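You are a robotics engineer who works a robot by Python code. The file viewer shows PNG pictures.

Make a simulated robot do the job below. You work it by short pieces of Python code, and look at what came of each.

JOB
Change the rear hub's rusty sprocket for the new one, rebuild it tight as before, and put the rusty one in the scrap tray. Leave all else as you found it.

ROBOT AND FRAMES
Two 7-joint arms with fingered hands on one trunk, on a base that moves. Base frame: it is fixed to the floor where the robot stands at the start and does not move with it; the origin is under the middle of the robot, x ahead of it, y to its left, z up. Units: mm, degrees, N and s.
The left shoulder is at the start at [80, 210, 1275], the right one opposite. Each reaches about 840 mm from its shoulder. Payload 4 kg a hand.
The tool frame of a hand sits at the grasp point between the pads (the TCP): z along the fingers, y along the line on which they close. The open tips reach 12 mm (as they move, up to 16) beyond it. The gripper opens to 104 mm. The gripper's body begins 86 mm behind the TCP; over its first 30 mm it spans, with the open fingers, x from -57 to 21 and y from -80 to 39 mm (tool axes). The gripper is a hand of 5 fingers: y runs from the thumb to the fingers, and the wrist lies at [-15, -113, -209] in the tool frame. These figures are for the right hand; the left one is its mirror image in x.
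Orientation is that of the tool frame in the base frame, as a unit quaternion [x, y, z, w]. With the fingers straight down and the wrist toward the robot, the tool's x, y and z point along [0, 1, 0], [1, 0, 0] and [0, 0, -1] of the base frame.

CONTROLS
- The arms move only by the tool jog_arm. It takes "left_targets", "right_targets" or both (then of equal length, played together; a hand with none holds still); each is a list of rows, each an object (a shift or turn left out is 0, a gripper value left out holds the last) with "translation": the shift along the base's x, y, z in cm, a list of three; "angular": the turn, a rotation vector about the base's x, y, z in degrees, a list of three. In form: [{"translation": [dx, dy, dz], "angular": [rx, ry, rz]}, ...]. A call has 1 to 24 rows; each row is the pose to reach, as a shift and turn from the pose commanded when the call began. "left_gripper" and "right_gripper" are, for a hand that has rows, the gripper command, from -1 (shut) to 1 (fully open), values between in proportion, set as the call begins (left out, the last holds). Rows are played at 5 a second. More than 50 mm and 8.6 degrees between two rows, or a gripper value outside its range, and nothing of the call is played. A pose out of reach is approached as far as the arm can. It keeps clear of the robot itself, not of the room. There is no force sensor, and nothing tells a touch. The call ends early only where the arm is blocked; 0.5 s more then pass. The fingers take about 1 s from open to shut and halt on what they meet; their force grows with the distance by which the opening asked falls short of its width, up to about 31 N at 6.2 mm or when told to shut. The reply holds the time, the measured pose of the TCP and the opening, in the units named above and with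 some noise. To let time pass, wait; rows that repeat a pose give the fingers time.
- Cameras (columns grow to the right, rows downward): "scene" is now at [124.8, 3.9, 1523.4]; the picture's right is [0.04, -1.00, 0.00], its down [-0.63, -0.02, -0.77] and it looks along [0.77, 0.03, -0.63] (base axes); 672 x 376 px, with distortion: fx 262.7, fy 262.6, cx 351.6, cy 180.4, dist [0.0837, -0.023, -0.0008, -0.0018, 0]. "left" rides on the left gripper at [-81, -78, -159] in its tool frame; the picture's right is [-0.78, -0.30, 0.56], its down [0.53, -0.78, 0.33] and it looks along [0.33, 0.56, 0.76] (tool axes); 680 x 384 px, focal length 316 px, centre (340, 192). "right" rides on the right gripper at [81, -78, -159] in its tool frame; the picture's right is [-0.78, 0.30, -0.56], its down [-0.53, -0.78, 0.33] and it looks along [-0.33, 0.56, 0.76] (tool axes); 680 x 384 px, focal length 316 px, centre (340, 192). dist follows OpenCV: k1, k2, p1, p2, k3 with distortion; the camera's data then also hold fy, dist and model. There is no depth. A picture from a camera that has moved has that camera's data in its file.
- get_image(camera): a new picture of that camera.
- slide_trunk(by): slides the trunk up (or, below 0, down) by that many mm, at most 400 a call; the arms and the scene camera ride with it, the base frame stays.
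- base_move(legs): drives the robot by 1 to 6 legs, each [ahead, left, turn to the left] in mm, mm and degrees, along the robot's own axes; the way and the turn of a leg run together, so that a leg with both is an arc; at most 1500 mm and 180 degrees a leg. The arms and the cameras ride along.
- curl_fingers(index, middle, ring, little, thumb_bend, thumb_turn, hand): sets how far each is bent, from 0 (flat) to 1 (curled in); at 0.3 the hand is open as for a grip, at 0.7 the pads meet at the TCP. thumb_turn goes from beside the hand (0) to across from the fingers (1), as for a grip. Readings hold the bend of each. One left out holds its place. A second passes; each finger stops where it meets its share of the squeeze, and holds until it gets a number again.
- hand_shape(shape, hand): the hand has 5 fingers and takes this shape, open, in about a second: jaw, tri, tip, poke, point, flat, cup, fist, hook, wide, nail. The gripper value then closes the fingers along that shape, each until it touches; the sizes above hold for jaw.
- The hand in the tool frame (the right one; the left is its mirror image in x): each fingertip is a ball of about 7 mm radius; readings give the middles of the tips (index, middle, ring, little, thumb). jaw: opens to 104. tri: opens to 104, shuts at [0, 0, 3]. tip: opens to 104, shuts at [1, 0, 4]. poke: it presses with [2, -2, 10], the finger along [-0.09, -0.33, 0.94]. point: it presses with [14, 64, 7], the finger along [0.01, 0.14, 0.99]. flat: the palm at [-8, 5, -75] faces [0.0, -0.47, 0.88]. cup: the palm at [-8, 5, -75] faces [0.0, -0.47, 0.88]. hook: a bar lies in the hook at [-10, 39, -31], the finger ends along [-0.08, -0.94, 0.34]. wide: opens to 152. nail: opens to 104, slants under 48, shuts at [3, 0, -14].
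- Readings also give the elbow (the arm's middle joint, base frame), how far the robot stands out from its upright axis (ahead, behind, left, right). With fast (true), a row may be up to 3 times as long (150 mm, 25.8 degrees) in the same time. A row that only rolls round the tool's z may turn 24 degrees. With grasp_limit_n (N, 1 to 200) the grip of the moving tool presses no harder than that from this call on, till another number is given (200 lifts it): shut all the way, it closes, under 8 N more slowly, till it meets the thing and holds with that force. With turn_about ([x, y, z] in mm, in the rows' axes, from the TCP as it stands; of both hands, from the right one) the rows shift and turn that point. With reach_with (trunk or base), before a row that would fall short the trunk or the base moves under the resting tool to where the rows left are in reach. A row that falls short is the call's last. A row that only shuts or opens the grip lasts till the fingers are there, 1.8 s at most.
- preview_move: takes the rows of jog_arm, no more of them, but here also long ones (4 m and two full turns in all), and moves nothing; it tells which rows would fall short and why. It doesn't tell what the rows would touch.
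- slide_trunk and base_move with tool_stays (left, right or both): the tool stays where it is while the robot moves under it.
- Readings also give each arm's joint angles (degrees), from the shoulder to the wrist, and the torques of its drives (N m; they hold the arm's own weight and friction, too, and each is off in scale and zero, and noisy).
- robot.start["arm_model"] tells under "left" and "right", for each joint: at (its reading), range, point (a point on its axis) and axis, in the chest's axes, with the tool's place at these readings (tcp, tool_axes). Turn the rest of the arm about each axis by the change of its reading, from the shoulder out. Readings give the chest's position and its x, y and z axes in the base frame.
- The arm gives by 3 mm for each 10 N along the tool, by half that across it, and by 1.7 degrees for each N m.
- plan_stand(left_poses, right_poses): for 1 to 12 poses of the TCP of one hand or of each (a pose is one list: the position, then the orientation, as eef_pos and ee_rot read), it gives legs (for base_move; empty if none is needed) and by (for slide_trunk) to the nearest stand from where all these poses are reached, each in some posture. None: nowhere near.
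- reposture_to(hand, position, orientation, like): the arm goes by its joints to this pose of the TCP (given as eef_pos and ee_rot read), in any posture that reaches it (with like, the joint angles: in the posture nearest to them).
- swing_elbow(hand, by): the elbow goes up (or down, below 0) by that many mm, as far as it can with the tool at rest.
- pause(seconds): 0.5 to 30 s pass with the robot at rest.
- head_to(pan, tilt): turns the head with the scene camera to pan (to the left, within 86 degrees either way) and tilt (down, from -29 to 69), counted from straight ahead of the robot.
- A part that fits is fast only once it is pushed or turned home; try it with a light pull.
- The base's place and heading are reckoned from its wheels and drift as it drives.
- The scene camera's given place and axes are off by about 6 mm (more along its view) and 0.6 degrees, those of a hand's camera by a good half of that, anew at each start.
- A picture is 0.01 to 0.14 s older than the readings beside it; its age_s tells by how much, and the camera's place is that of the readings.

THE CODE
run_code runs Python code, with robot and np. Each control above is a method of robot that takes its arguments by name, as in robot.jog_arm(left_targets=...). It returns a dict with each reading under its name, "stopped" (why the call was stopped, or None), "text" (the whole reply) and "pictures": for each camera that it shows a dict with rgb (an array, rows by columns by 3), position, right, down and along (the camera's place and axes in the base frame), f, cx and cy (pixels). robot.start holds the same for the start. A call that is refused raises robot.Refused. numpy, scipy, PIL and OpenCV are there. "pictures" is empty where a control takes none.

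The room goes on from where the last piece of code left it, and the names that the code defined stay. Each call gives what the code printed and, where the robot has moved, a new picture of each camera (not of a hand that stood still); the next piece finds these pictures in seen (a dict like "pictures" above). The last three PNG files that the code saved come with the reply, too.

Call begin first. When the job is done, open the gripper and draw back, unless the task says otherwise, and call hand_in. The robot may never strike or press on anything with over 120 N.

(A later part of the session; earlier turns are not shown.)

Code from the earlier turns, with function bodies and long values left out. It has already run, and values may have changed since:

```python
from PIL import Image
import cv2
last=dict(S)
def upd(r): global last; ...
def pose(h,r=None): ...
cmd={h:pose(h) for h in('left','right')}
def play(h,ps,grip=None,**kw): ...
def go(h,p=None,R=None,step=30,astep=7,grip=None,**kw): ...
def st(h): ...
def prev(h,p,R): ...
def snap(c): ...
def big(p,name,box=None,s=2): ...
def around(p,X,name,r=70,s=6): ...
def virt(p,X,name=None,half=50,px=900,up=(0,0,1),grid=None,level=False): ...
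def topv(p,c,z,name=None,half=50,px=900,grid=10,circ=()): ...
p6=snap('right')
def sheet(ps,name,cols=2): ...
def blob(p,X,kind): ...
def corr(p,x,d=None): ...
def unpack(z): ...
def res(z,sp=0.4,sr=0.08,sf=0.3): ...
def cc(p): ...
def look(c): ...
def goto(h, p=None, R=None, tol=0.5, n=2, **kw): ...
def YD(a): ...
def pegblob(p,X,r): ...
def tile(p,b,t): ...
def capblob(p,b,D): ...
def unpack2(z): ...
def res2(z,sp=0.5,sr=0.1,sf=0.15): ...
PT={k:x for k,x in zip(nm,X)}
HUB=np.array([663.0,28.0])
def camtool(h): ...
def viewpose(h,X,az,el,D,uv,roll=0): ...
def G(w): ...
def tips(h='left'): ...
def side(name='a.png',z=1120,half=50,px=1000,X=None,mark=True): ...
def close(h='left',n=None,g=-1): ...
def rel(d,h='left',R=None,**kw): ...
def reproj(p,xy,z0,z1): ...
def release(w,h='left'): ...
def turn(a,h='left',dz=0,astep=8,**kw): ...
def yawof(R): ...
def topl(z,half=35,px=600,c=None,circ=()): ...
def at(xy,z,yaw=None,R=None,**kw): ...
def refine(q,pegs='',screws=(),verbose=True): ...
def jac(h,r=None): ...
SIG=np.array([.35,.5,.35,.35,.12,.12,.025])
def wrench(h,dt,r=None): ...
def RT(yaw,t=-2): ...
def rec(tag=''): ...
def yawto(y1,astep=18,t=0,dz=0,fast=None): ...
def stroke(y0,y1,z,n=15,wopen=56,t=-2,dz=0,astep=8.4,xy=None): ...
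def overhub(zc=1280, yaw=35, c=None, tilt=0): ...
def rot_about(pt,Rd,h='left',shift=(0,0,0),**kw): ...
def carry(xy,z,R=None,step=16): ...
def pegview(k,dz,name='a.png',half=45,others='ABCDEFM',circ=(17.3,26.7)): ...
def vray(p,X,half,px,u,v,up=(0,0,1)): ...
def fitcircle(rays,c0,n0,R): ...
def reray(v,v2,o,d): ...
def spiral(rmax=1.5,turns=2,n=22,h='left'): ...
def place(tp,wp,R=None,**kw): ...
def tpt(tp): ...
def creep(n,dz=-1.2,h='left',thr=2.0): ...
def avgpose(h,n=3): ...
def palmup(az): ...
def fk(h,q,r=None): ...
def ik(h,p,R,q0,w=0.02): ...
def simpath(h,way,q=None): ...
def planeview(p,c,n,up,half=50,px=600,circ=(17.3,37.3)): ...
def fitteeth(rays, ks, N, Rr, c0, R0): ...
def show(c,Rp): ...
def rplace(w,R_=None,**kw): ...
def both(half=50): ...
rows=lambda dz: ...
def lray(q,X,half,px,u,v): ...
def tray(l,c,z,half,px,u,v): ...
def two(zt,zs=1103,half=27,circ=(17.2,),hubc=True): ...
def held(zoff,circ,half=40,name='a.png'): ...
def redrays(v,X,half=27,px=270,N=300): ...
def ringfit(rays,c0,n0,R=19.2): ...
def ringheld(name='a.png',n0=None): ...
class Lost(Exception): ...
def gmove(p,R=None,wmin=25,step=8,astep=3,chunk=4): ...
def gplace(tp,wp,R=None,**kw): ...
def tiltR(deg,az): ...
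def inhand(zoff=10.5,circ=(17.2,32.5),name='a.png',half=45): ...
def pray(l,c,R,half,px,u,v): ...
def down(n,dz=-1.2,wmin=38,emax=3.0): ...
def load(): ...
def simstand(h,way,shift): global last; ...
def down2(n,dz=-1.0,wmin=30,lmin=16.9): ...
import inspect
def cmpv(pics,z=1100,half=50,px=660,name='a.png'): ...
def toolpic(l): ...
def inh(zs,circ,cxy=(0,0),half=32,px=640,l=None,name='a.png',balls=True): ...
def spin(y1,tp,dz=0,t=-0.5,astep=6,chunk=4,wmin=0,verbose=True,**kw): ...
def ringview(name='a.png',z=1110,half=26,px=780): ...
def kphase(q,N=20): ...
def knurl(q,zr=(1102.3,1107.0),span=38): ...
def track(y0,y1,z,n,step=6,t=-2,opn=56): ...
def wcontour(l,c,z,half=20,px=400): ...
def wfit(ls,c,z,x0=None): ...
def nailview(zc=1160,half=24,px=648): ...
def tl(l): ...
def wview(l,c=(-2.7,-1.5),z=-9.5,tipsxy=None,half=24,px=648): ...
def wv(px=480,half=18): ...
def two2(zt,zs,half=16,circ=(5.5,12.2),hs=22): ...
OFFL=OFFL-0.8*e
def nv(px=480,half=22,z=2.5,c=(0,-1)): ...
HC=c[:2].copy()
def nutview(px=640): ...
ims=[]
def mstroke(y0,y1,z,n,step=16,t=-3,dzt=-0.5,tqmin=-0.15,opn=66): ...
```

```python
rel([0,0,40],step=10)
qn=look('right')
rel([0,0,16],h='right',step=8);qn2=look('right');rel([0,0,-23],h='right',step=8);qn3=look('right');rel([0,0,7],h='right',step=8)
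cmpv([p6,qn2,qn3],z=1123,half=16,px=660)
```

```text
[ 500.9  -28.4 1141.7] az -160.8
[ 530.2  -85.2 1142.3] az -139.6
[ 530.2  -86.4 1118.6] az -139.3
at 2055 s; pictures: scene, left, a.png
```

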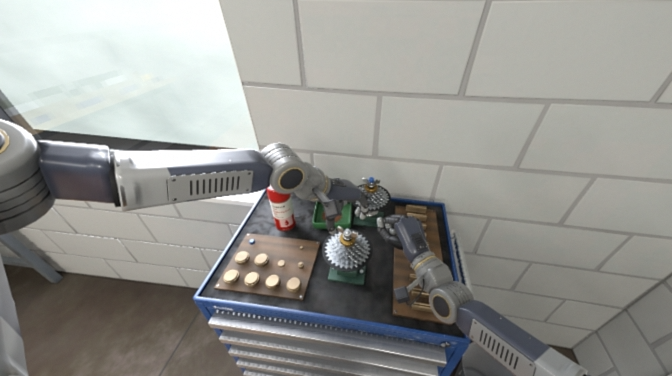

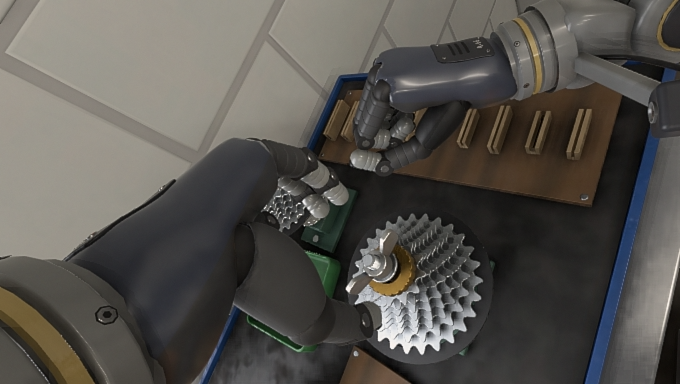

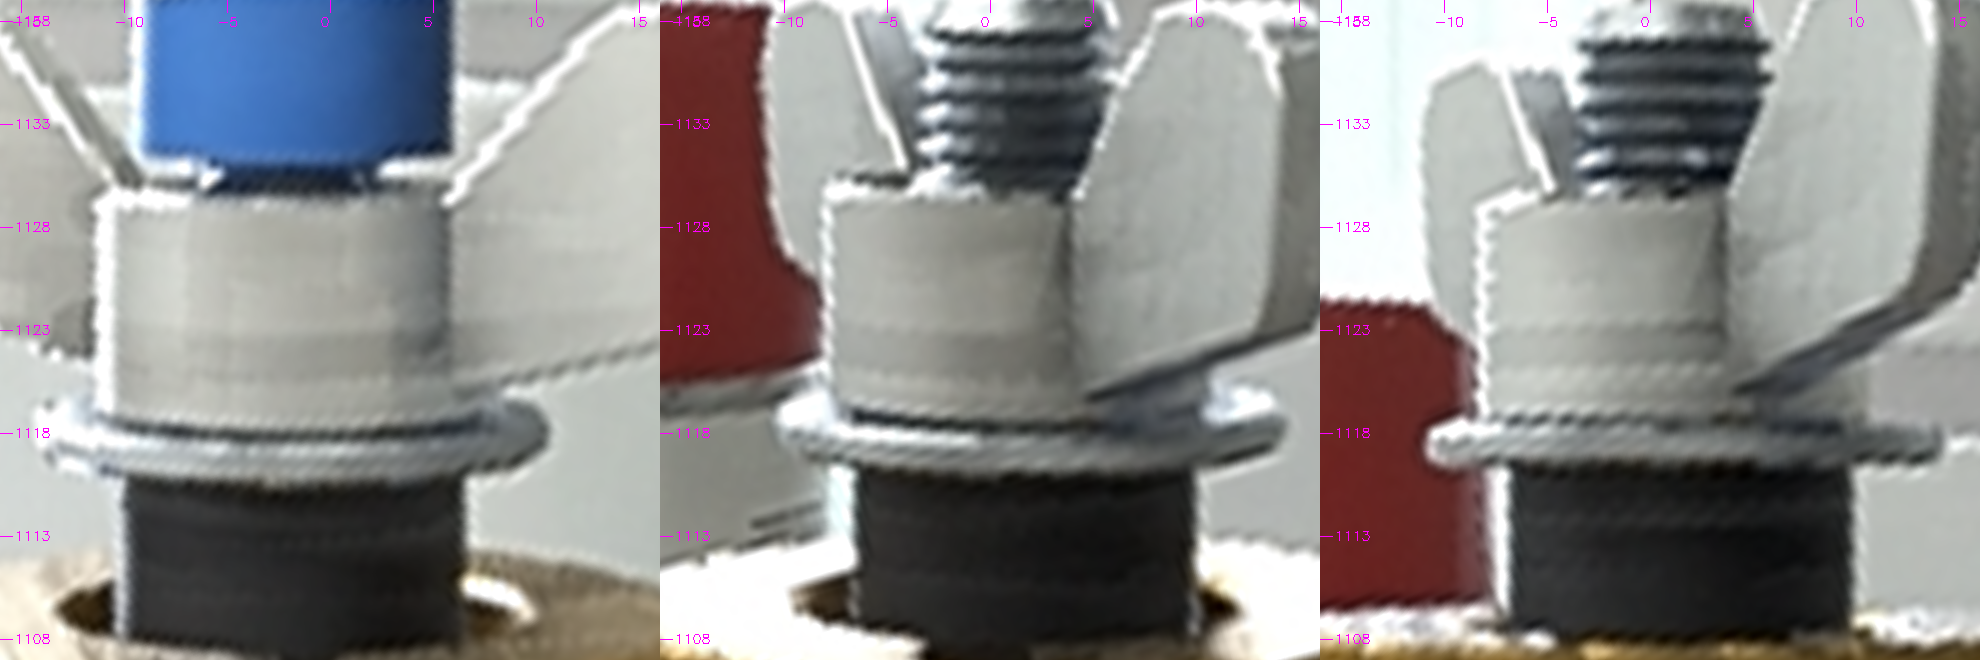

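```python
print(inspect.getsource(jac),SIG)
def dirv(a): return np.array([np.cos(np.radians(a)),np.sin(np.radians(a)),0])
def wingang(q,z=1130.5):
    im=virt(q,[*HUB,z],half=30,px=600,level=True).astype(float).mean(2)
    ref=virt(q,[*HUB,1113],half=15,px=300,level=True).astype(float).max(2)[135:160].mean(0);lo=hi=150
    while lo>5 and ref[lo]<115: lo-=1
    while hi<295 and ref[hi]<115: hi+=1
    off=((lo+hi)/2-149.5)/10
    pr=im[280:320].mean(0);g=np.gradient(cv2.GaussianBlur(pr[None],(0,0),2)[0])
    i=400+np.argmax(g[400:520]);return round((i-299.5)/10-off,2)
print(wingang(qn),wingang(qn2),wingang(qn3))
release(66)
Rw=RT(-20,0);TH=np.array(last['left_fingertips'][4]);print(TH)
H3=np.array([*HC,0.])
def thumb_at(r,d,z,az=70,step=4): place(TH,H3+r*dirv(az)+d*dirv(az+90)+[0,0,z],RT(az-90,0),step=step,astep=8)
thumb_at(19,15,1170,step=12);thumb_at(19,15,1132,step=8);st('left')
Image.fromarray(nutview()).save('a.png')
```

```text
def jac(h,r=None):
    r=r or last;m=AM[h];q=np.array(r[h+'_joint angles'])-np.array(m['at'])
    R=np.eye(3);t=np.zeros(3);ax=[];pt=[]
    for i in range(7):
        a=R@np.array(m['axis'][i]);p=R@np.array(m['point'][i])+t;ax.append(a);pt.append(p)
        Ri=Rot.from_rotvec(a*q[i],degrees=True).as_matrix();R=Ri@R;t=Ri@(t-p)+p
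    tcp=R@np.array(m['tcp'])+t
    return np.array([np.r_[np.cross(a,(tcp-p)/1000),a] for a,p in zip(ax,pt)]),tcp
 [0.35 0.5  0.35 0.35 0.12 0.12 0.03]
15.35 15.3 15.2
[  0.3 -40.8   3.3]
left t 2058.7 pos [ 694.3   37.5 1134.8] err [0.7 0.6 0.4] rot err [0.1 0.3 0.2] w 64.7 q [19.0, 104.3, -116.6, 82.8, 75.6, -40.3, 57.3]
at 2059 s; pictures: scene, left, a.png
```

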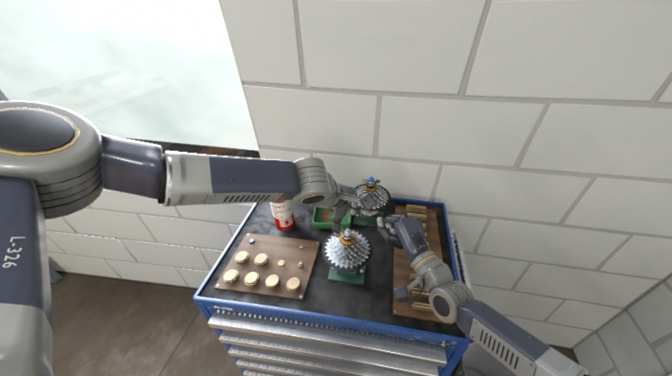

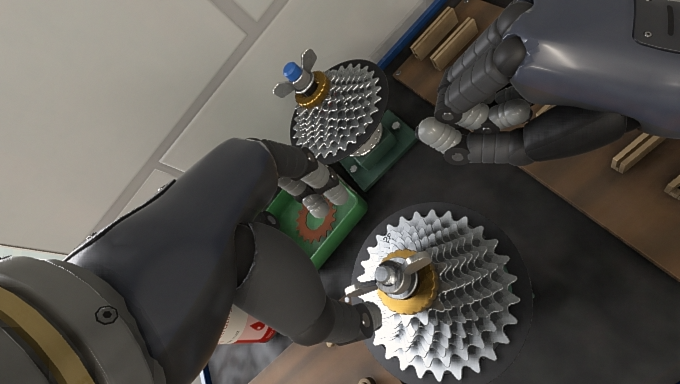

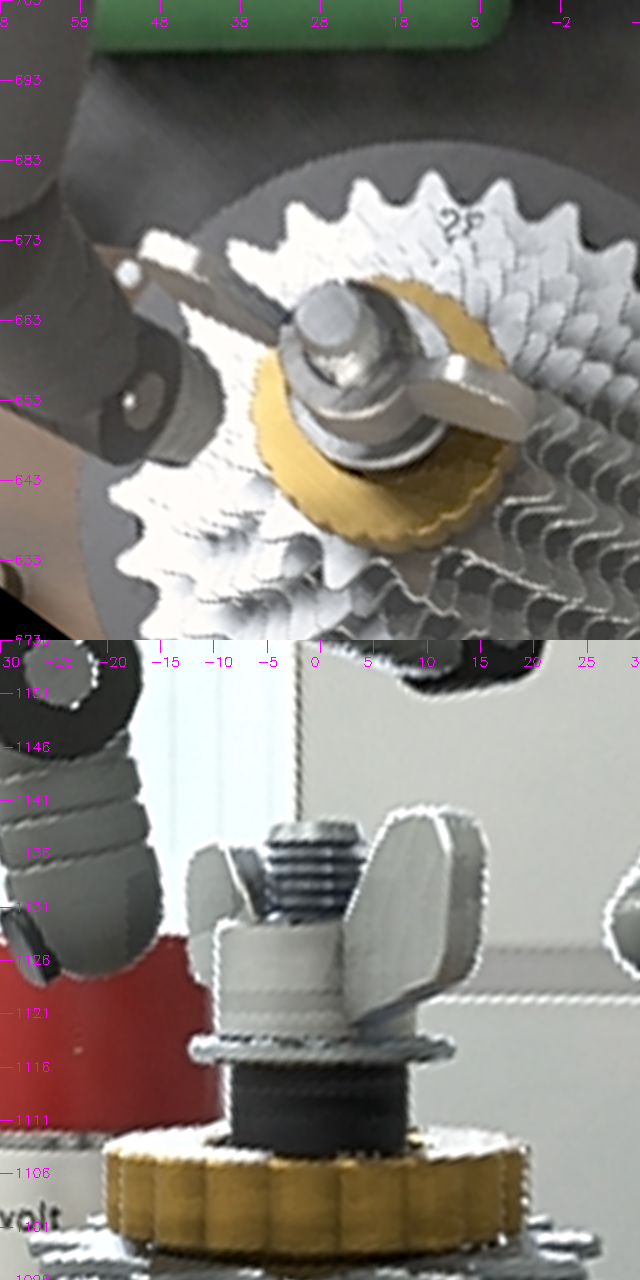

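```python
def force(dt,tp):
    J,_=jac('left');d=pose('left')[1].apply(tp)/1000
    Jv=J[:,:3]+np.cross(J[:,3:],d);return np.linalg.lstsq(Jv/SIG[:,None],np.array(dt)/SIG,rcond=None)[0]
T=[]
for d in (14,13,12):
    thumb_at(19,d,1132);T.append(last['left_joint torques'])
T0_=np.mean(T,0)
for d in np.arange(10.5,-8,-1.5):
    thumb_at(19,d,1132);F=force(np.array(last['left_joint torques'])-T0_,TH);Ft=F@dirv(-20)
    print('d %.1f F'%d,F.round(1),'tang %.1f'%Ft,'wing',wingang(look('right')),'thumb',last['left_fingertips'][4],'tip world',tips()[4].round(1))
    if abs(Ft)>21: break
Image.fromarray(nutview()).save('a.png')
```

```text
d 10.5 F [-0.   0.3  0.2] tang -0.1 wing 15.1 thumb [0.3, -40.8, 3.3] tip world [ 659.5   48.2 1131.6]
d 9.0 F [-0.5  0.5  1.6] tang -0.6 wing 15.15 thumb [0.3, -40.8, 3.3] tip world [ 660.9   49.1 1130.5]
d 7.5 F [ 0.6 -0.6 -0.7] tang 0.7 wing 15.1 thumb [0.3, -40.8, 3.3] tip world [ 661.8   47.9 1133.1]
d 6.0 F [ 1.1 -0.1  0.4] tang 1.1 wing 15.15 thumb [0.1, -42.9, 3.4] tip world [ 661.8   47.9 1132.3]
d 4.5 F [1.3 0.1 0.2] tang 1.2 wing 15.3 thumb [0.1, -42.9, 3.4] tip world [ 661.8   47.2 1132.4]
d 3.0 F [ 4.  -0.8 -0.4] tang 4.1 wing 15.1 thumb [0.1, -42.9, 3.4] tip world [ 663.    47.3 1132.4]
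d 1.5 F [ 4.8 -0.6  2.1] tang 4.7 wing 14.9 thumb [0.1, -42.9, 3.4] tip world [ 663.3   47.4 1131.3]
d 0.0 F [ 7.2 -1.3  1. ] tang 7.2 wing 14.0 thumb [0.1, -42.9, 3.4] tip world [ 665.1   47.2 1131.4]
d -1.5 F [ 7.4 -2.2  3.2] tang 7.7 wing 12.1 thumb [0.1, -42.9, 3.4] tip world [ 666.6   47.6 1131.2]
d -3.0 F [ 8.9 -2.8  1. ] tang 9.3 wing 17.9 thumb [-0.6, -42.2, 3.1] tip world [ 667.6   44.7 1133.4]
d -4.5 F [ 9.8 -2.9  2.3] tang 10.2 wing 17.1 thumb [-0.6, -42.2, 3.1] tip world [ 667.5   44.8 1133.8]
d -6.0 F [10.2 -3.1  0.3] tang 10.7 wing 19.15 thumb [-0.6, -42.2, 3.1] tip world [ 667.5   44.9 1132.5]
d -7.5 F [10.9 -3.6  1.3] tang 11.5 wing 18.1 thumb [-0.6, -42.2, 3.1] tip world [ 667.6   45.2 1131.1]
at 2068 s; pictures: scene, left, a.png
```

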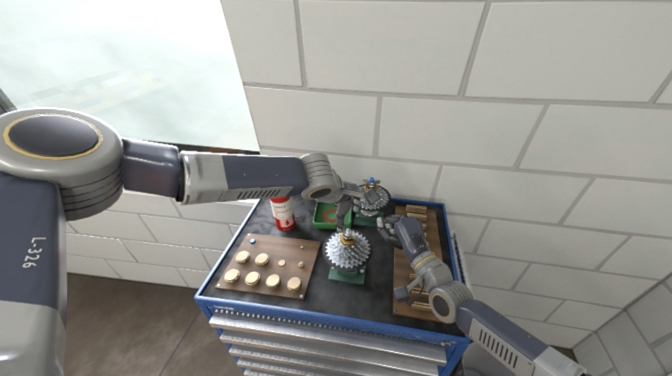

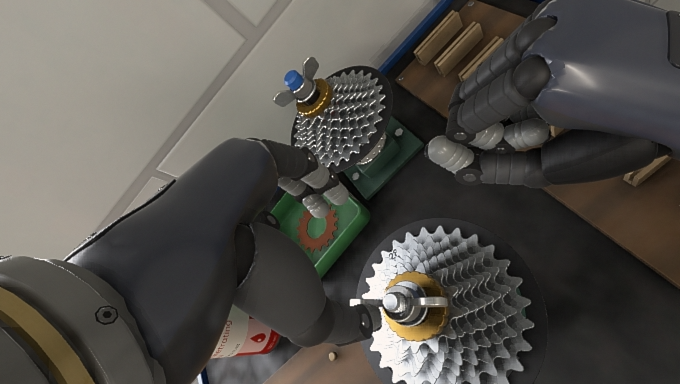

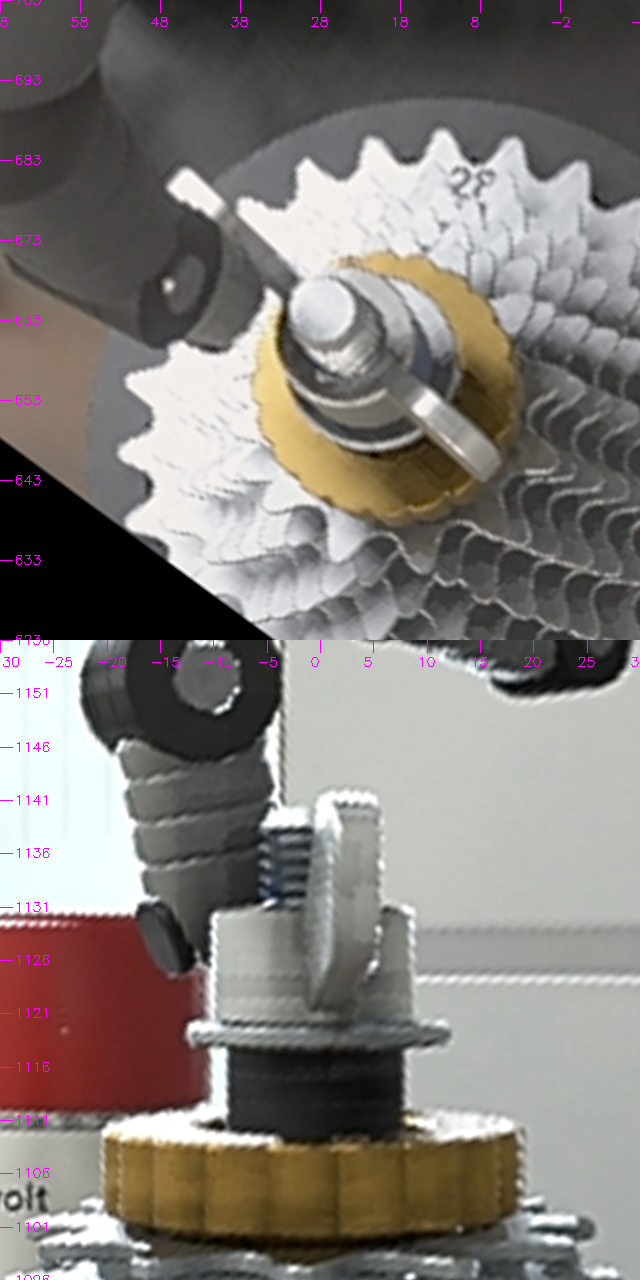

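```python
def wstrip(): 
    q=look('right');im=virt(q,[*HUB,1127],half=24,px=384,level=True)[:330];return im
def pushwing(az,Fmax=22,dmin=-12,r=20,z=1132):
    thumb_at(r,14,z,az=az,step=3);T=[]
    for d in (13,12,11):
        thumb_at(r,d,z,az=az);T.append(last['left_joint torques'])
    T0_=np.mean(T,0);ims=[wstrip()]
    for d in np.arange(8,dmin-.1,-2):
        thumb_at(r,d,z,az=az);F=force(np.array(last['left_joint torques'])-T0_,TH);Ft=F@dirv(az-90)
        tw=tips()[4];arm=tw[:2]-HUB;M=(arm[0]*F[1]-arm[1]*F[0])/1000
        print('d %.1f F'%d,F.round(1),'tang %.1f M %.2f'%(Ft,M),'thumb',last['left_fingertips'][4],tw.round(1))
        im=wstrip();cv2.putText(im,'%.0f N'%Ft,(8,24),0,.8,(255,0,255),2);ims.append(im)
        if np.hypot(F[0],F[1])>Fmax: break
    thumb_at(r,max(d+12,10),z,az=az,step=3);ims.append(wstrip())
    while len(ims)%5: ims.append(np.zeros_like(ims[0]))
    Image.fromarray(np.vstack([np.hstack(ims[i:i+5]) for i in range(0,len(ims),5)])).save('a.png')
thumb_at(19,4,1132,step=3)
pushwing(46,Fmax=20)
```

```text
d 8.0 F [-0.3 -0.1  1. ] tang -0.2 M 0.01 thumb [0.2, -41.5, 2.4] [ 671.    49.1 1131.9]
d 6.0 F [ 0.9 -1.   0.4] tang 1.3 M -0.03 thumb [0.9, -42.5, 3.6] [ 670.8   48.6 1131.3]
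d 4.0 F [ 1.9 -1.8  0.2] tang 2.6 M -0.05 thumb [0.5, -43.7, 2.2] [ 670.6   49.3 1132.7]
d 2.0 F [ 3.  -3.4  1.3] tang 4.5 M -0.09 thumb [0.2, -43.8, 3.4] [ 671.3   47.5 1130.6]
d 0.0 F [ 5.8 -3.8 -0.3] tang 6.8 M -0.15 thumb [0.2, -43.8, 3.4] [ 672.4   48.4 1131.1]
d -2.0 F [ 7.3 -6.1 -0.3] tang 9.5 M -0.21 thumb [0.2, -43.8, 3.4] [ 672.9   48.2 1131.3]
d -4.0 F [ 8.  -7.5 -0.4] tang 10.9 M -0.22 thumb [-0.2, -43.4, 3.4] [ 674.2   45.4 1130.4]
d -6.0 F [ 9.1 -7.8 -0.9] tang 11.9 M -0.24 thumb [-0.2, -43.4, 3.4] [ 674.8   44.4 1131. ]
d -8.0 F [ 9.7 -8.4  1. ] tang 12.8 M -0.26 thumb [-0.5, -42.5, 3.3] [ 676.8   43.  1131.8]
d -10.0 F [10.2 -8.7  0.2] tang 13.3 M -0.27 thumb [-0.5, -42.5, 3.3] [ 677.    42.7 1131.6]
d -12.0 F [ 10.8 -10.4   0.1] tang 15.0 M -0.30 thumb [-0.5, -42.5, 3.3] [ 678.9   40.8 1131.4]
at 2082 s; pictures: scene, left, a.png
```

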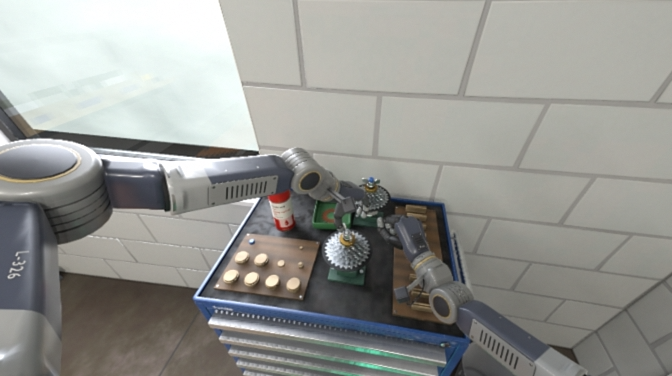

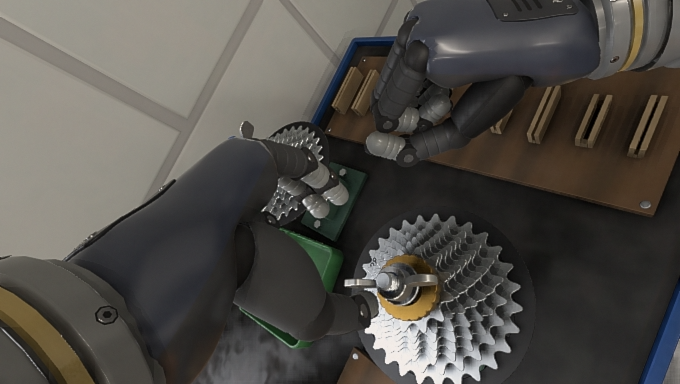

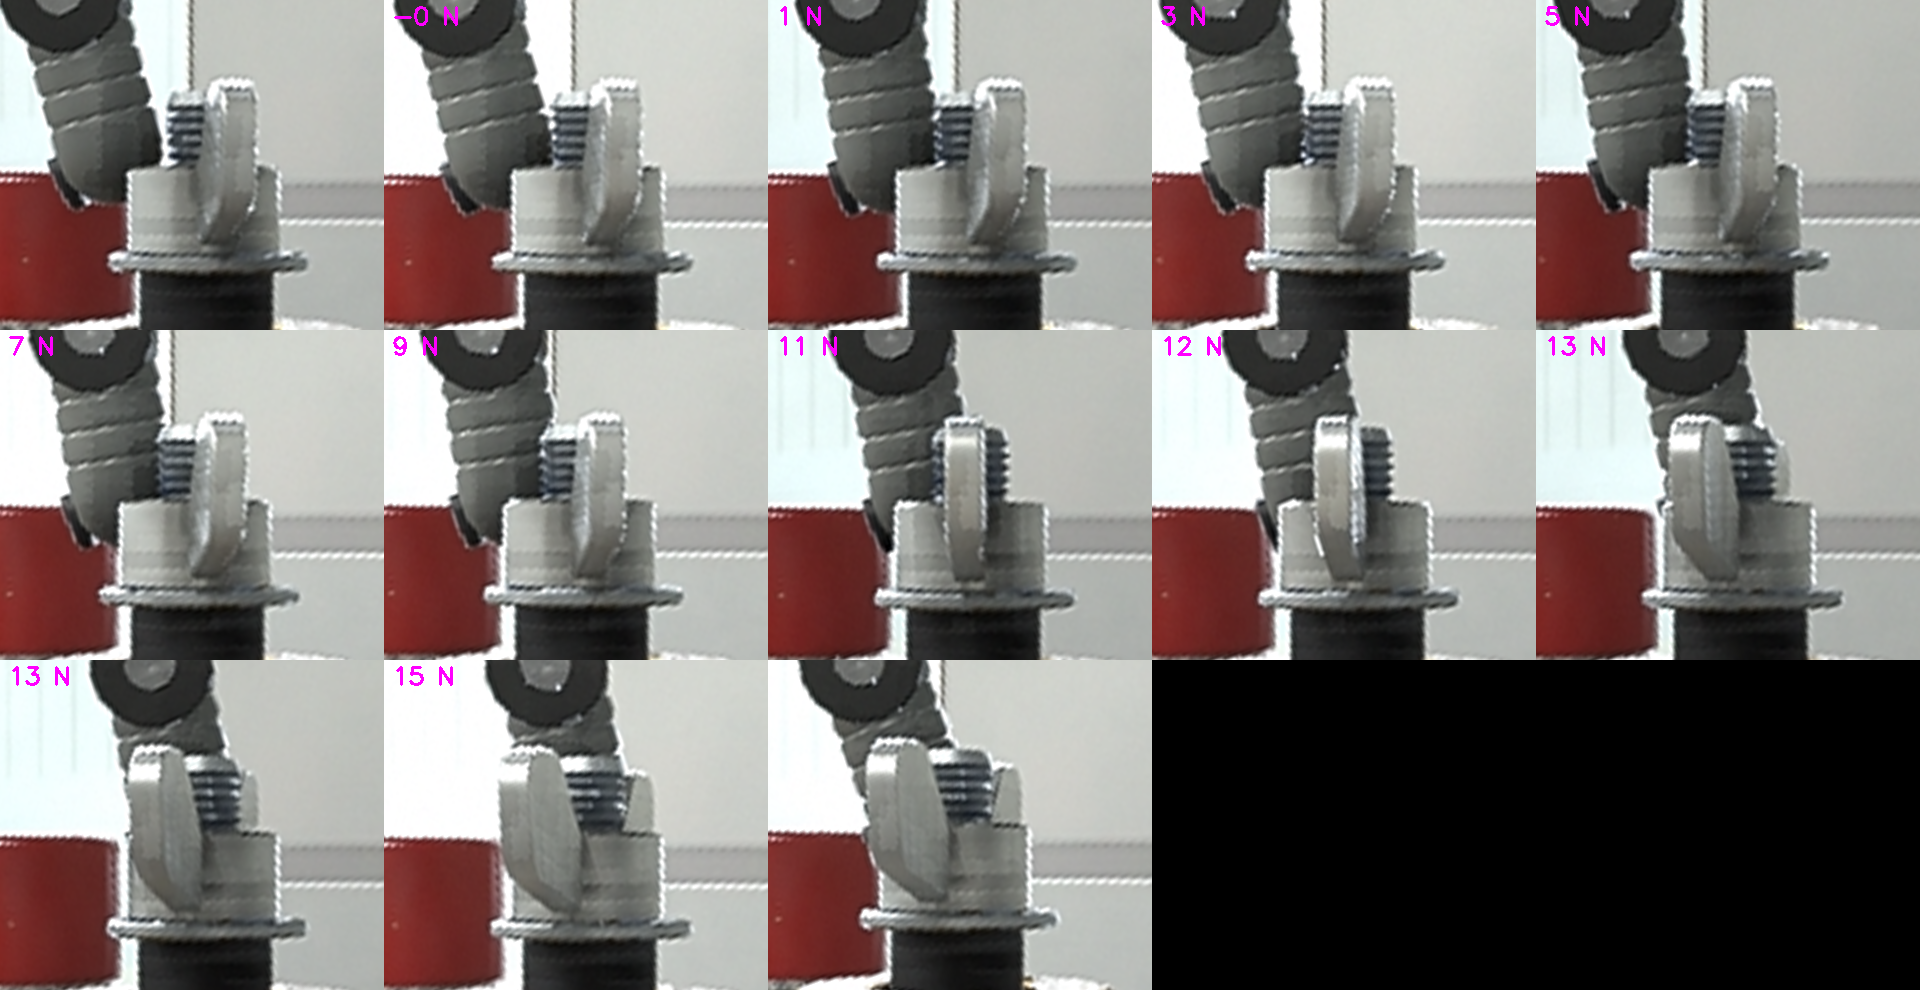

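```python
pushwing(16,Fmax=21,dmin=-14)
```

```text
d 8.0 F [-0.6 -1.2  0.6] tang 1.0 M -0.01 thumb [0.3, -42.5, 1.9] [ 678.7   44.5 1132.8]
d 6.0 F [ 0.5 -2.9 -0.6] tang 2.9 M -0.05 thumb [0.1, -44.2, 3.5] [ 677.8   44.2 1131.2]
d 4.0 F [ 0.7 -4.6 -0.2] tang 4.6 M -0.08 thumb [0.1, -44.2, 3.5] [ 678.    43.6 1131.6]
d 2.0 F [ 2.8 -7.  -1.9] tang 7.5 M -0.15 thumb [-0.4, -43.1, 2.9] [ 679.5   41.9 1133.2]
d 0.0 F [  3.4 -10.   -1.9] tang 10.5 M -0.21 thumb [-0.4, -43.1, 2.9] [ 679.7   41.7 1133.1]
d -2.0 F [  4.9 -11.4  -3.5] tang 12.4 M -0.26 thumb [0.1, -44.1, 2.6] [ 679.6   42.1 1131.4]
d -4.0 F [  6.3 -14.   -3.9] tang 15.2 M -0.29 thumb [-1.4, -44.3, 2.9] [ 677.9   41.5 1131.7]
d -6.0 F [  6.5 -17.4  -3. ] tang 18.5 M -0.37 thumb [0.0, -43.2, 2.2] [ 680.    40.3 1132.3]
d -8.0 F [  7.2 -19.2  -3.6] tang 20.4 M -0.42 thumb [0.0, -43.2, 2.2] [ 681.    38.4 1132.9]
d -10.0 F [  9.4 -21.1  -5.3] tang 22.9 M -0.50 thumb [0.0, -41.6, 2.8] [ 682.5   37.  1132.2]
at 2094 s; pictures: scene, left, a.png
```

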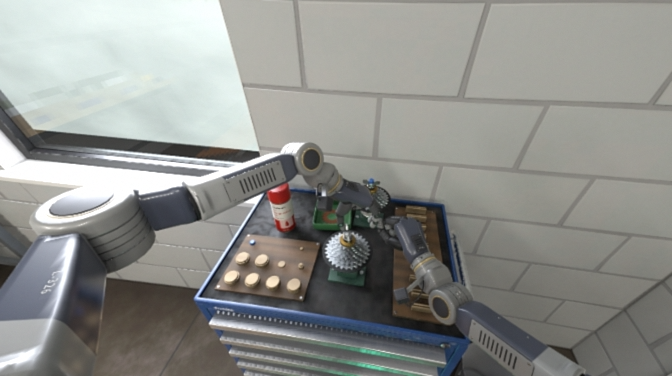

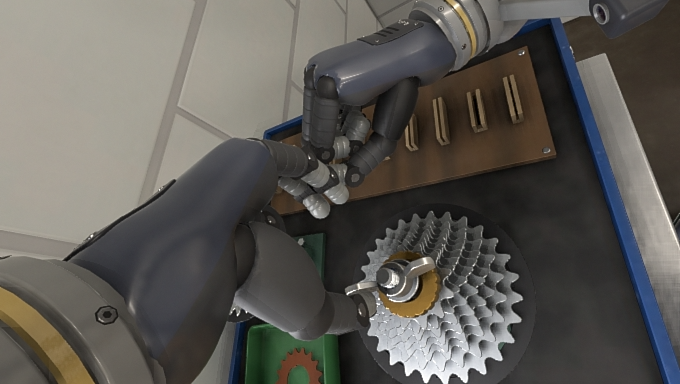

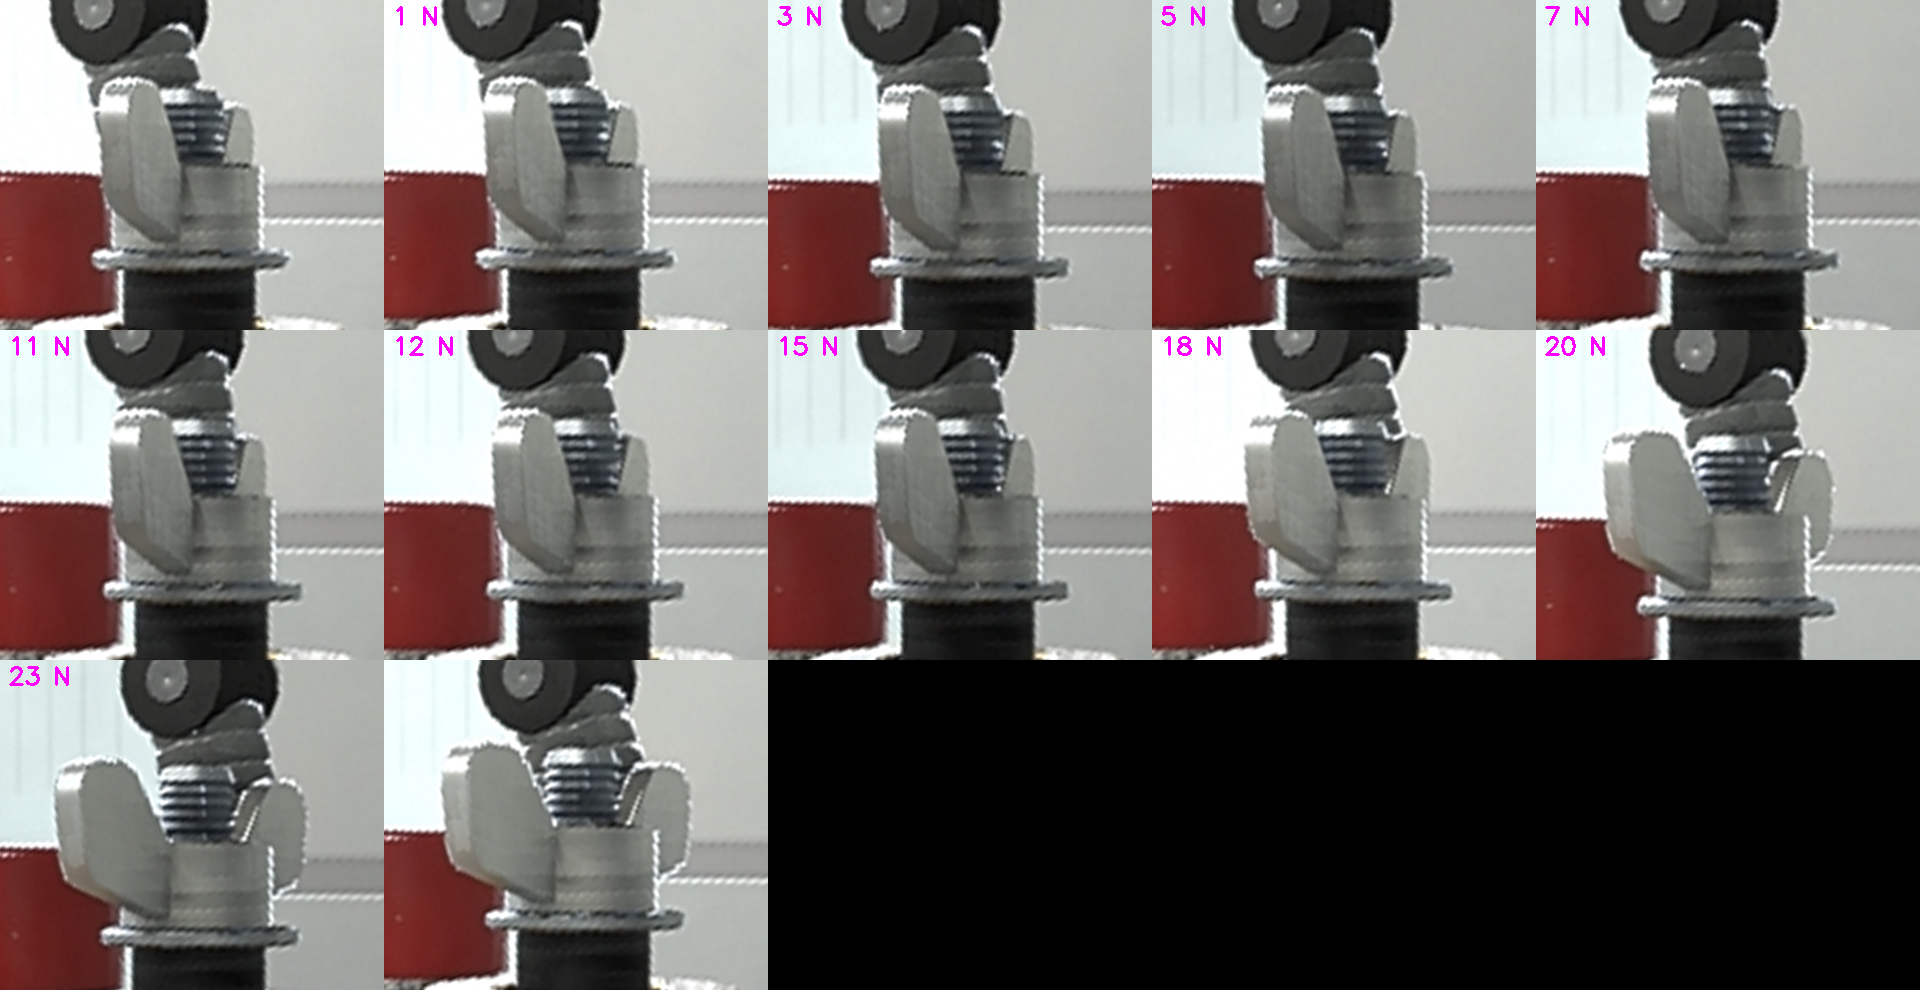

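```python
rel([0,0,45],step=10)
CH=PT['H'][:2]
at(HUB,1190,R=RT(-50),step=20,astep=8);release(36)
print(last['left_joint angles'])
simpath('left',[([*CH,1200],RT(-50)),([*CH,1030],RT(-50)),([*CH,979],RT(-50))])
```

```text
[29.4, 100.3, -101.4, 85.0, 97.9, -40.6, 5.3]
[ 750.  327. 1200.] err 0.0 [ 45.  89. -86.  44. 118. -69. -57.] elbow [ 384.  442. 1391.] wrist [ 684.  429. 1405.]
[ 750.  327. 1030.] err 0.0 [ 40.  72. -88.  33. 117. -59. -72.] elbow [ 391.  415. 1303.] wrist [ 684.  429. 1235.]
[750. 327. 979.] err 0.0 [ 35.  67. -86.  22. 119. -57. -81.] elbow [ 401.  390. 1279.] wrist [ 684.  429. 1184.]
at 2098 s; pictures: scene, left
```

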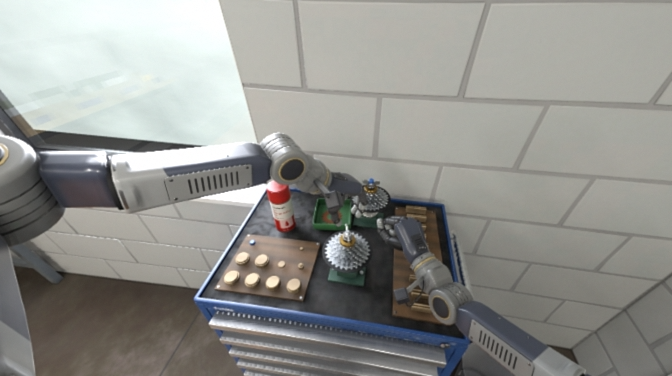

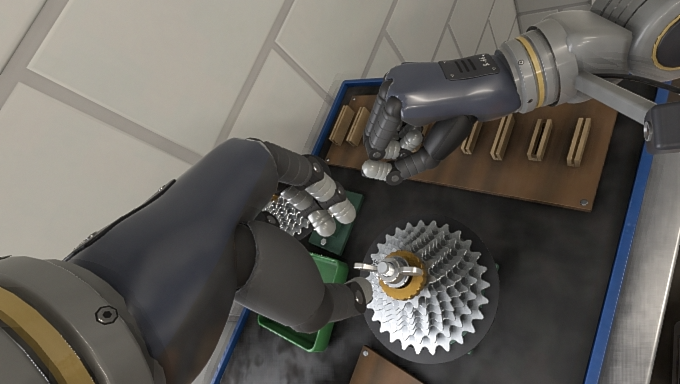

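```python
at(HUB,1200,R=RT(-10),step=20,astep=8);at(CH,1200,step=25);at(CH,1025,step=20)
pa=avgpose('left',5);e=pa-cmd['left'][0]+OFFL;print('off',e);OFFL=OFFL-0.8*e;st('left')
l=look('left')
try: l2,d=refine(l,'ABCDEF',('s4','s1'))
except Exception as ex: l2=l
Image.fromarray(np.hstack([topv(l,CH,977.4,half=24,px=900,grid=10,circ=(6,7.6)),virt(l,[*CH,972],half=24,px=900)])).save('a.png');print(l['position'])
```

```text
off [ 0.23 -0.7   0.5 ]
left t 2108.6 pos [ 750.1  326.3 1025.5] err [-0.6  1.1  1.4] rot err [-0.1  0.1  0.1] w 35.4 q [49.9, 75.7, -104.2, 61.5, 78.3, -32.0, 8.2]
refine ['B', 's4'] [-1.93 -0.32  3.04  0.05 -0.02  0.01] rms 0.43
[ 649.65  257.75 1184.82]
at 2109 s; pictures: scene, left, a.png
```

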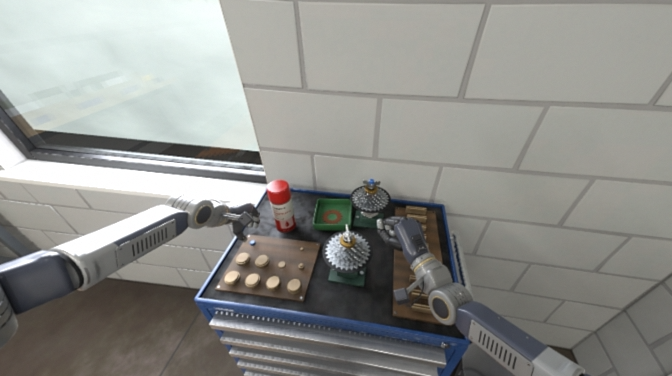

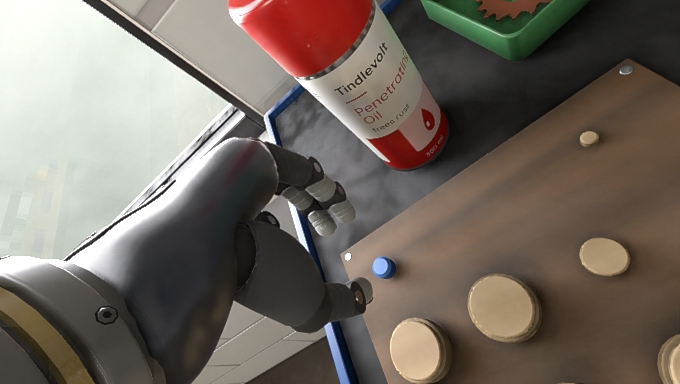

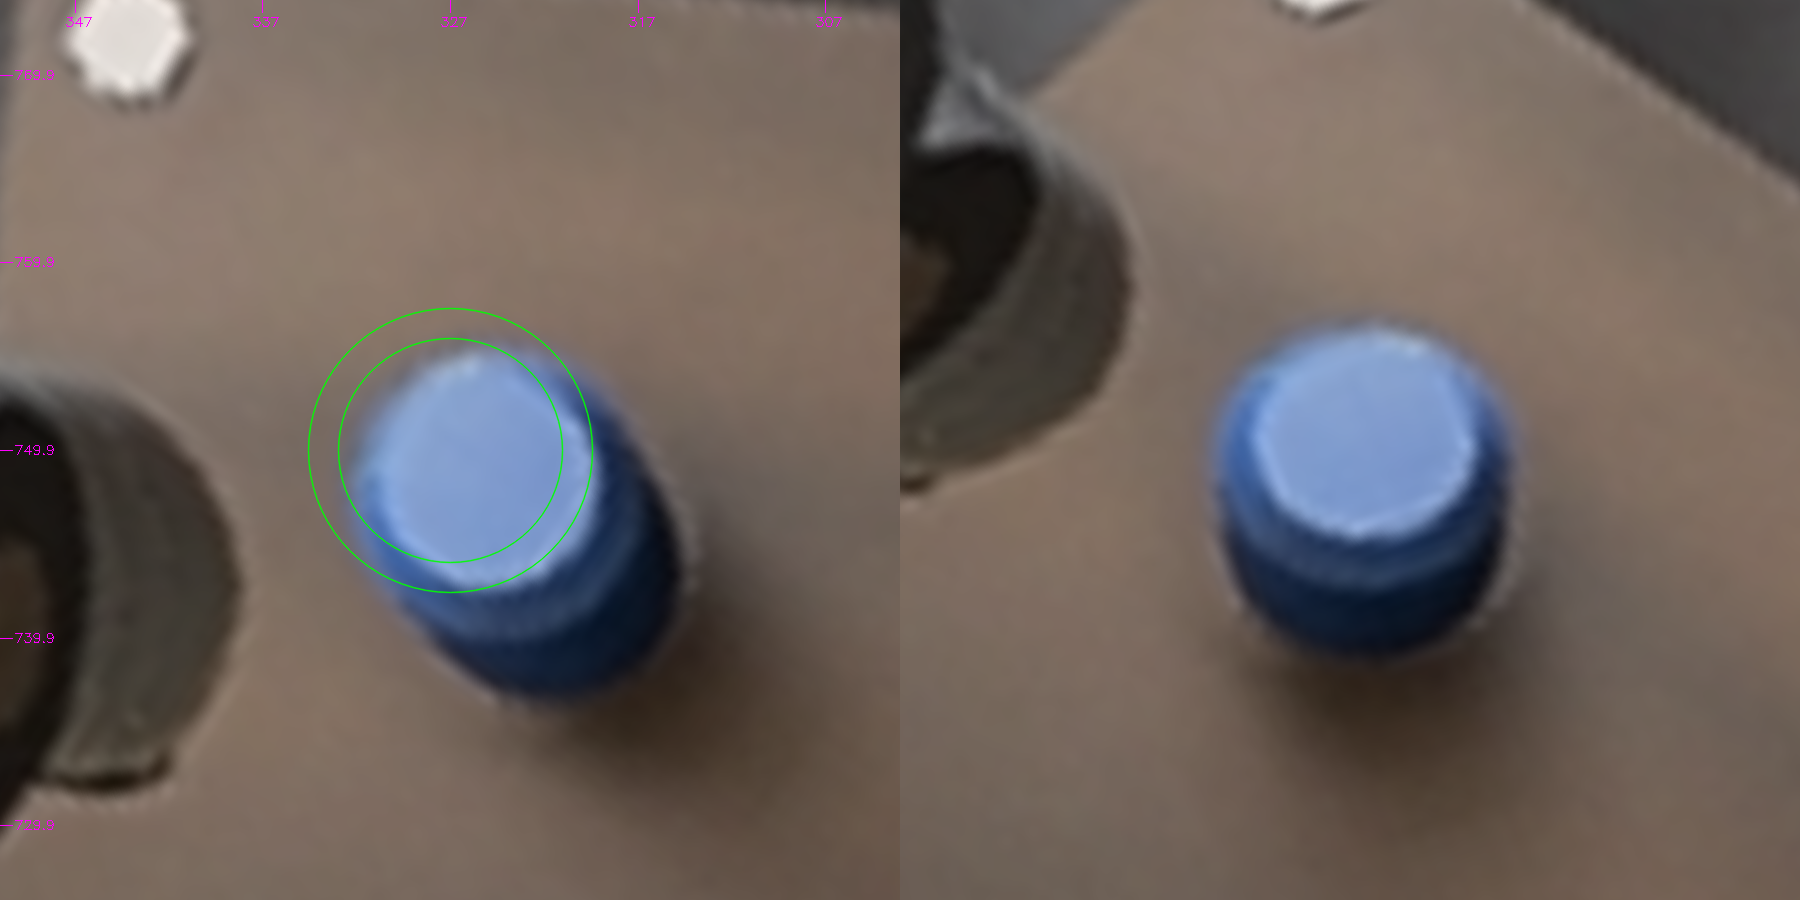

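```python
CC=np.array([749.4,325.8]);release(28)
at(CC,995,step=10);rec();print(load())
at(CC,984,step=5);rec();print(load())
for z in (981.5,980.3,979.2):
    at(CC,z,step=2);rec();print(z,load())
lt=inh([1,3,5],(5.8,7.6),cxy=(0,-1),half=28)
```

```text
-10.0 err [ 0.7 -0.7 -1. ] rerr 0.1 tq [0.64, 13.6, 4.35, 2.01, -0.31, 0.95, 0.29] [[-9.1, 21.5, 4.2], [8.4, 20.8, 4.9], [-0.5, -22.5, 2.9]]
19.849999999999998
 -10.0 err [ 0.3 -1.7 -1.6] rerr 0.1 tq [0.92, 13.63, 4.69, 2.32, -0.33, 1.01, 0.32] [[-9.1, 21.5, 4.2], [8.4, 20.8, 4.9], [-0.5, -22.5, 2.9]]
20.34
 -10.0 err [ 0.5 -1.  -0.8] rerr 0.1 tq [-0.17, 13.64, 4.53, 2.16, -0.19, 0.75, 0.29] [[-9.1, 21.5, 4.2], [8.4, 20.8, 4.9], [-0.5, -22.5, 2.9]]
981.5 19.67
 -10.0 err [ 0.1 -1.2  0.2] rerr 0.2 tq [0.28, 12.91, 3.66, 2.29, -0.27, 0.65, 0.24] [[-9.1, 21.5, 4.2], [8.4, 20.8, 4.9], [-0.5, -22.5, 2.9]]
980.3 17.87
 -10.0 err [-0.6 -1.2  2.1] rerr 0.2 tq [0.47, 12.38, 3.33, 2.38, -0.29, 0.48, 0.28] [[-9.1, 21.5, 4.2], [8.4, 20.8, 4.9], [-0.3, -21.1, 2.5]]
979.2 16.67
at 2114 s; pictures: scene, left, a.png
```

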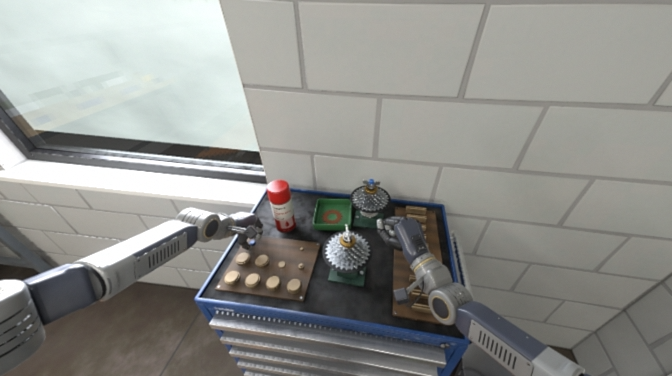

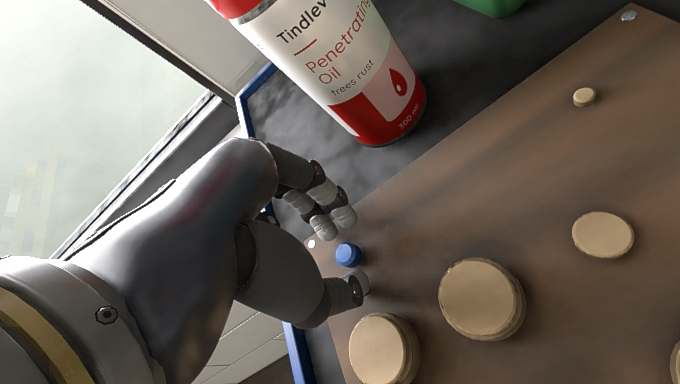

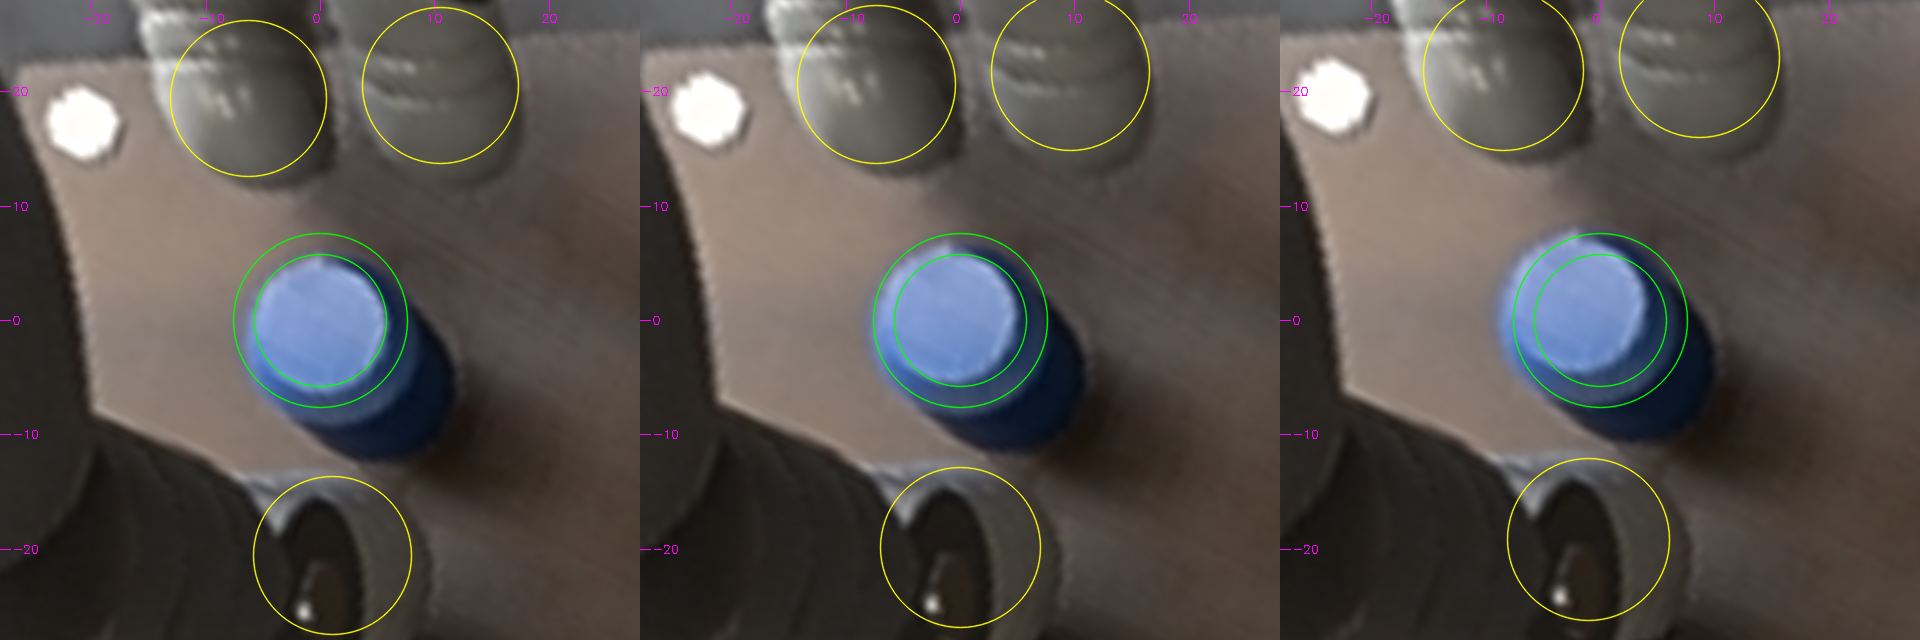

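```python
def cv_(px=480,half=20,z=2,c=(0,-1)):
    l=cc(toolpic(snap('left')));im=planeview(l,[c[0],c[1],z],[0,0,-1],[0,1,0],half=half,px=px,circ=(5.8,7.6));return (255*(im/255.)**0.7).astype(np.uint8)
rel([0,0,0.4])
close('left',8);rec();print(load());ims=[cv_()]
for i in range(3):
    rel([0,0,2]);rec();print('  ',last['left_width'],load())
ims.append(cv_())
p0,R0=cmd['left']
play('left',[(p0+[0,0,2*(i%2)],R0) for i in range(1,9)]);upd(robot.pause(seconds=4));rec();print(last['left_width']);ims.append(cv_())
upd(robot.pause(seconds=6));rec();print(last['left_width']);ims.append(cv_())
Image.fromarray(np.hstack(ims)).save('a.png')
```

```text
closed w 5.4 tips [[-9.1, 6.3, 2.5], [9.6, 10.3, 3.9]] [-0.3, -11.9, 3.3]
 -10.0 err [ 0.7 -1.2  0.3] rerr 0.0 tq [0.35, 12.63, 4.15, 1.56, -0.3, 0.69, 0.21] [[-9.1, 6.3, 2.5], [9.6, 10.3, 3.9], [-0.3, -11.9, 3.3]]
18.16
 -10.0 err [ 0.1 -0.9 -0.2] rerr 0.0 tq [0.77, 13.47, 4.0, 1.99, -0.38, 0.65, 0.27] [[-8.8, 6.9, 3.5], [10.2, 11.4, 3.7], [-0.3, -11.9, 3.3]]
   5.1 18.77
 -10.0 err [ 0.9 -0.4 -0. ] rerr 0.0 tq [1.13, 14.35, 4.49, 2.17, -0.36, 0.92, 0.3] [[-8.8, 6.9, 3.5], [8.8, 10.6, 3.0], [-0.3, -11.9, 3.3]]
   3.7 20.68
 -10.0 err [0.5 0.4 0.4] rerr 0.0 tq [-0.1, 13.68, 4.37, 2.06, -0.24, 0.89, 0.35] [[-8.2, 5.1, 3.9], [8.4, 9.9, 4.8], [0.5, -8.5, 3.1]]
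   2.0 19.830000000000002
 -10.0 err [ 0.8 -1.7  0.7] rerr 0.2 tq [-0.79, 12.17, 3.98, 2.55, -0.09, 0.72, 0.26] [[-8.6, 3.3, 3.3], [9.1, 9.3, 4.7], [0.5, -6.2, 1.7]]
1.5
 -10.0 err [ 0.8 -1.7  0.7] rerr 0.2 tq [-0.72, 11.9, 4.02, 2.71, -0.1, 0.75, 0.32] [[-8.6, 3.3, 3.3], [9.1, 9.3, 4.7], [0.5, -6.2, 1.7]]
1.5
at 2131 s; pictures: scene, left, a.png
```

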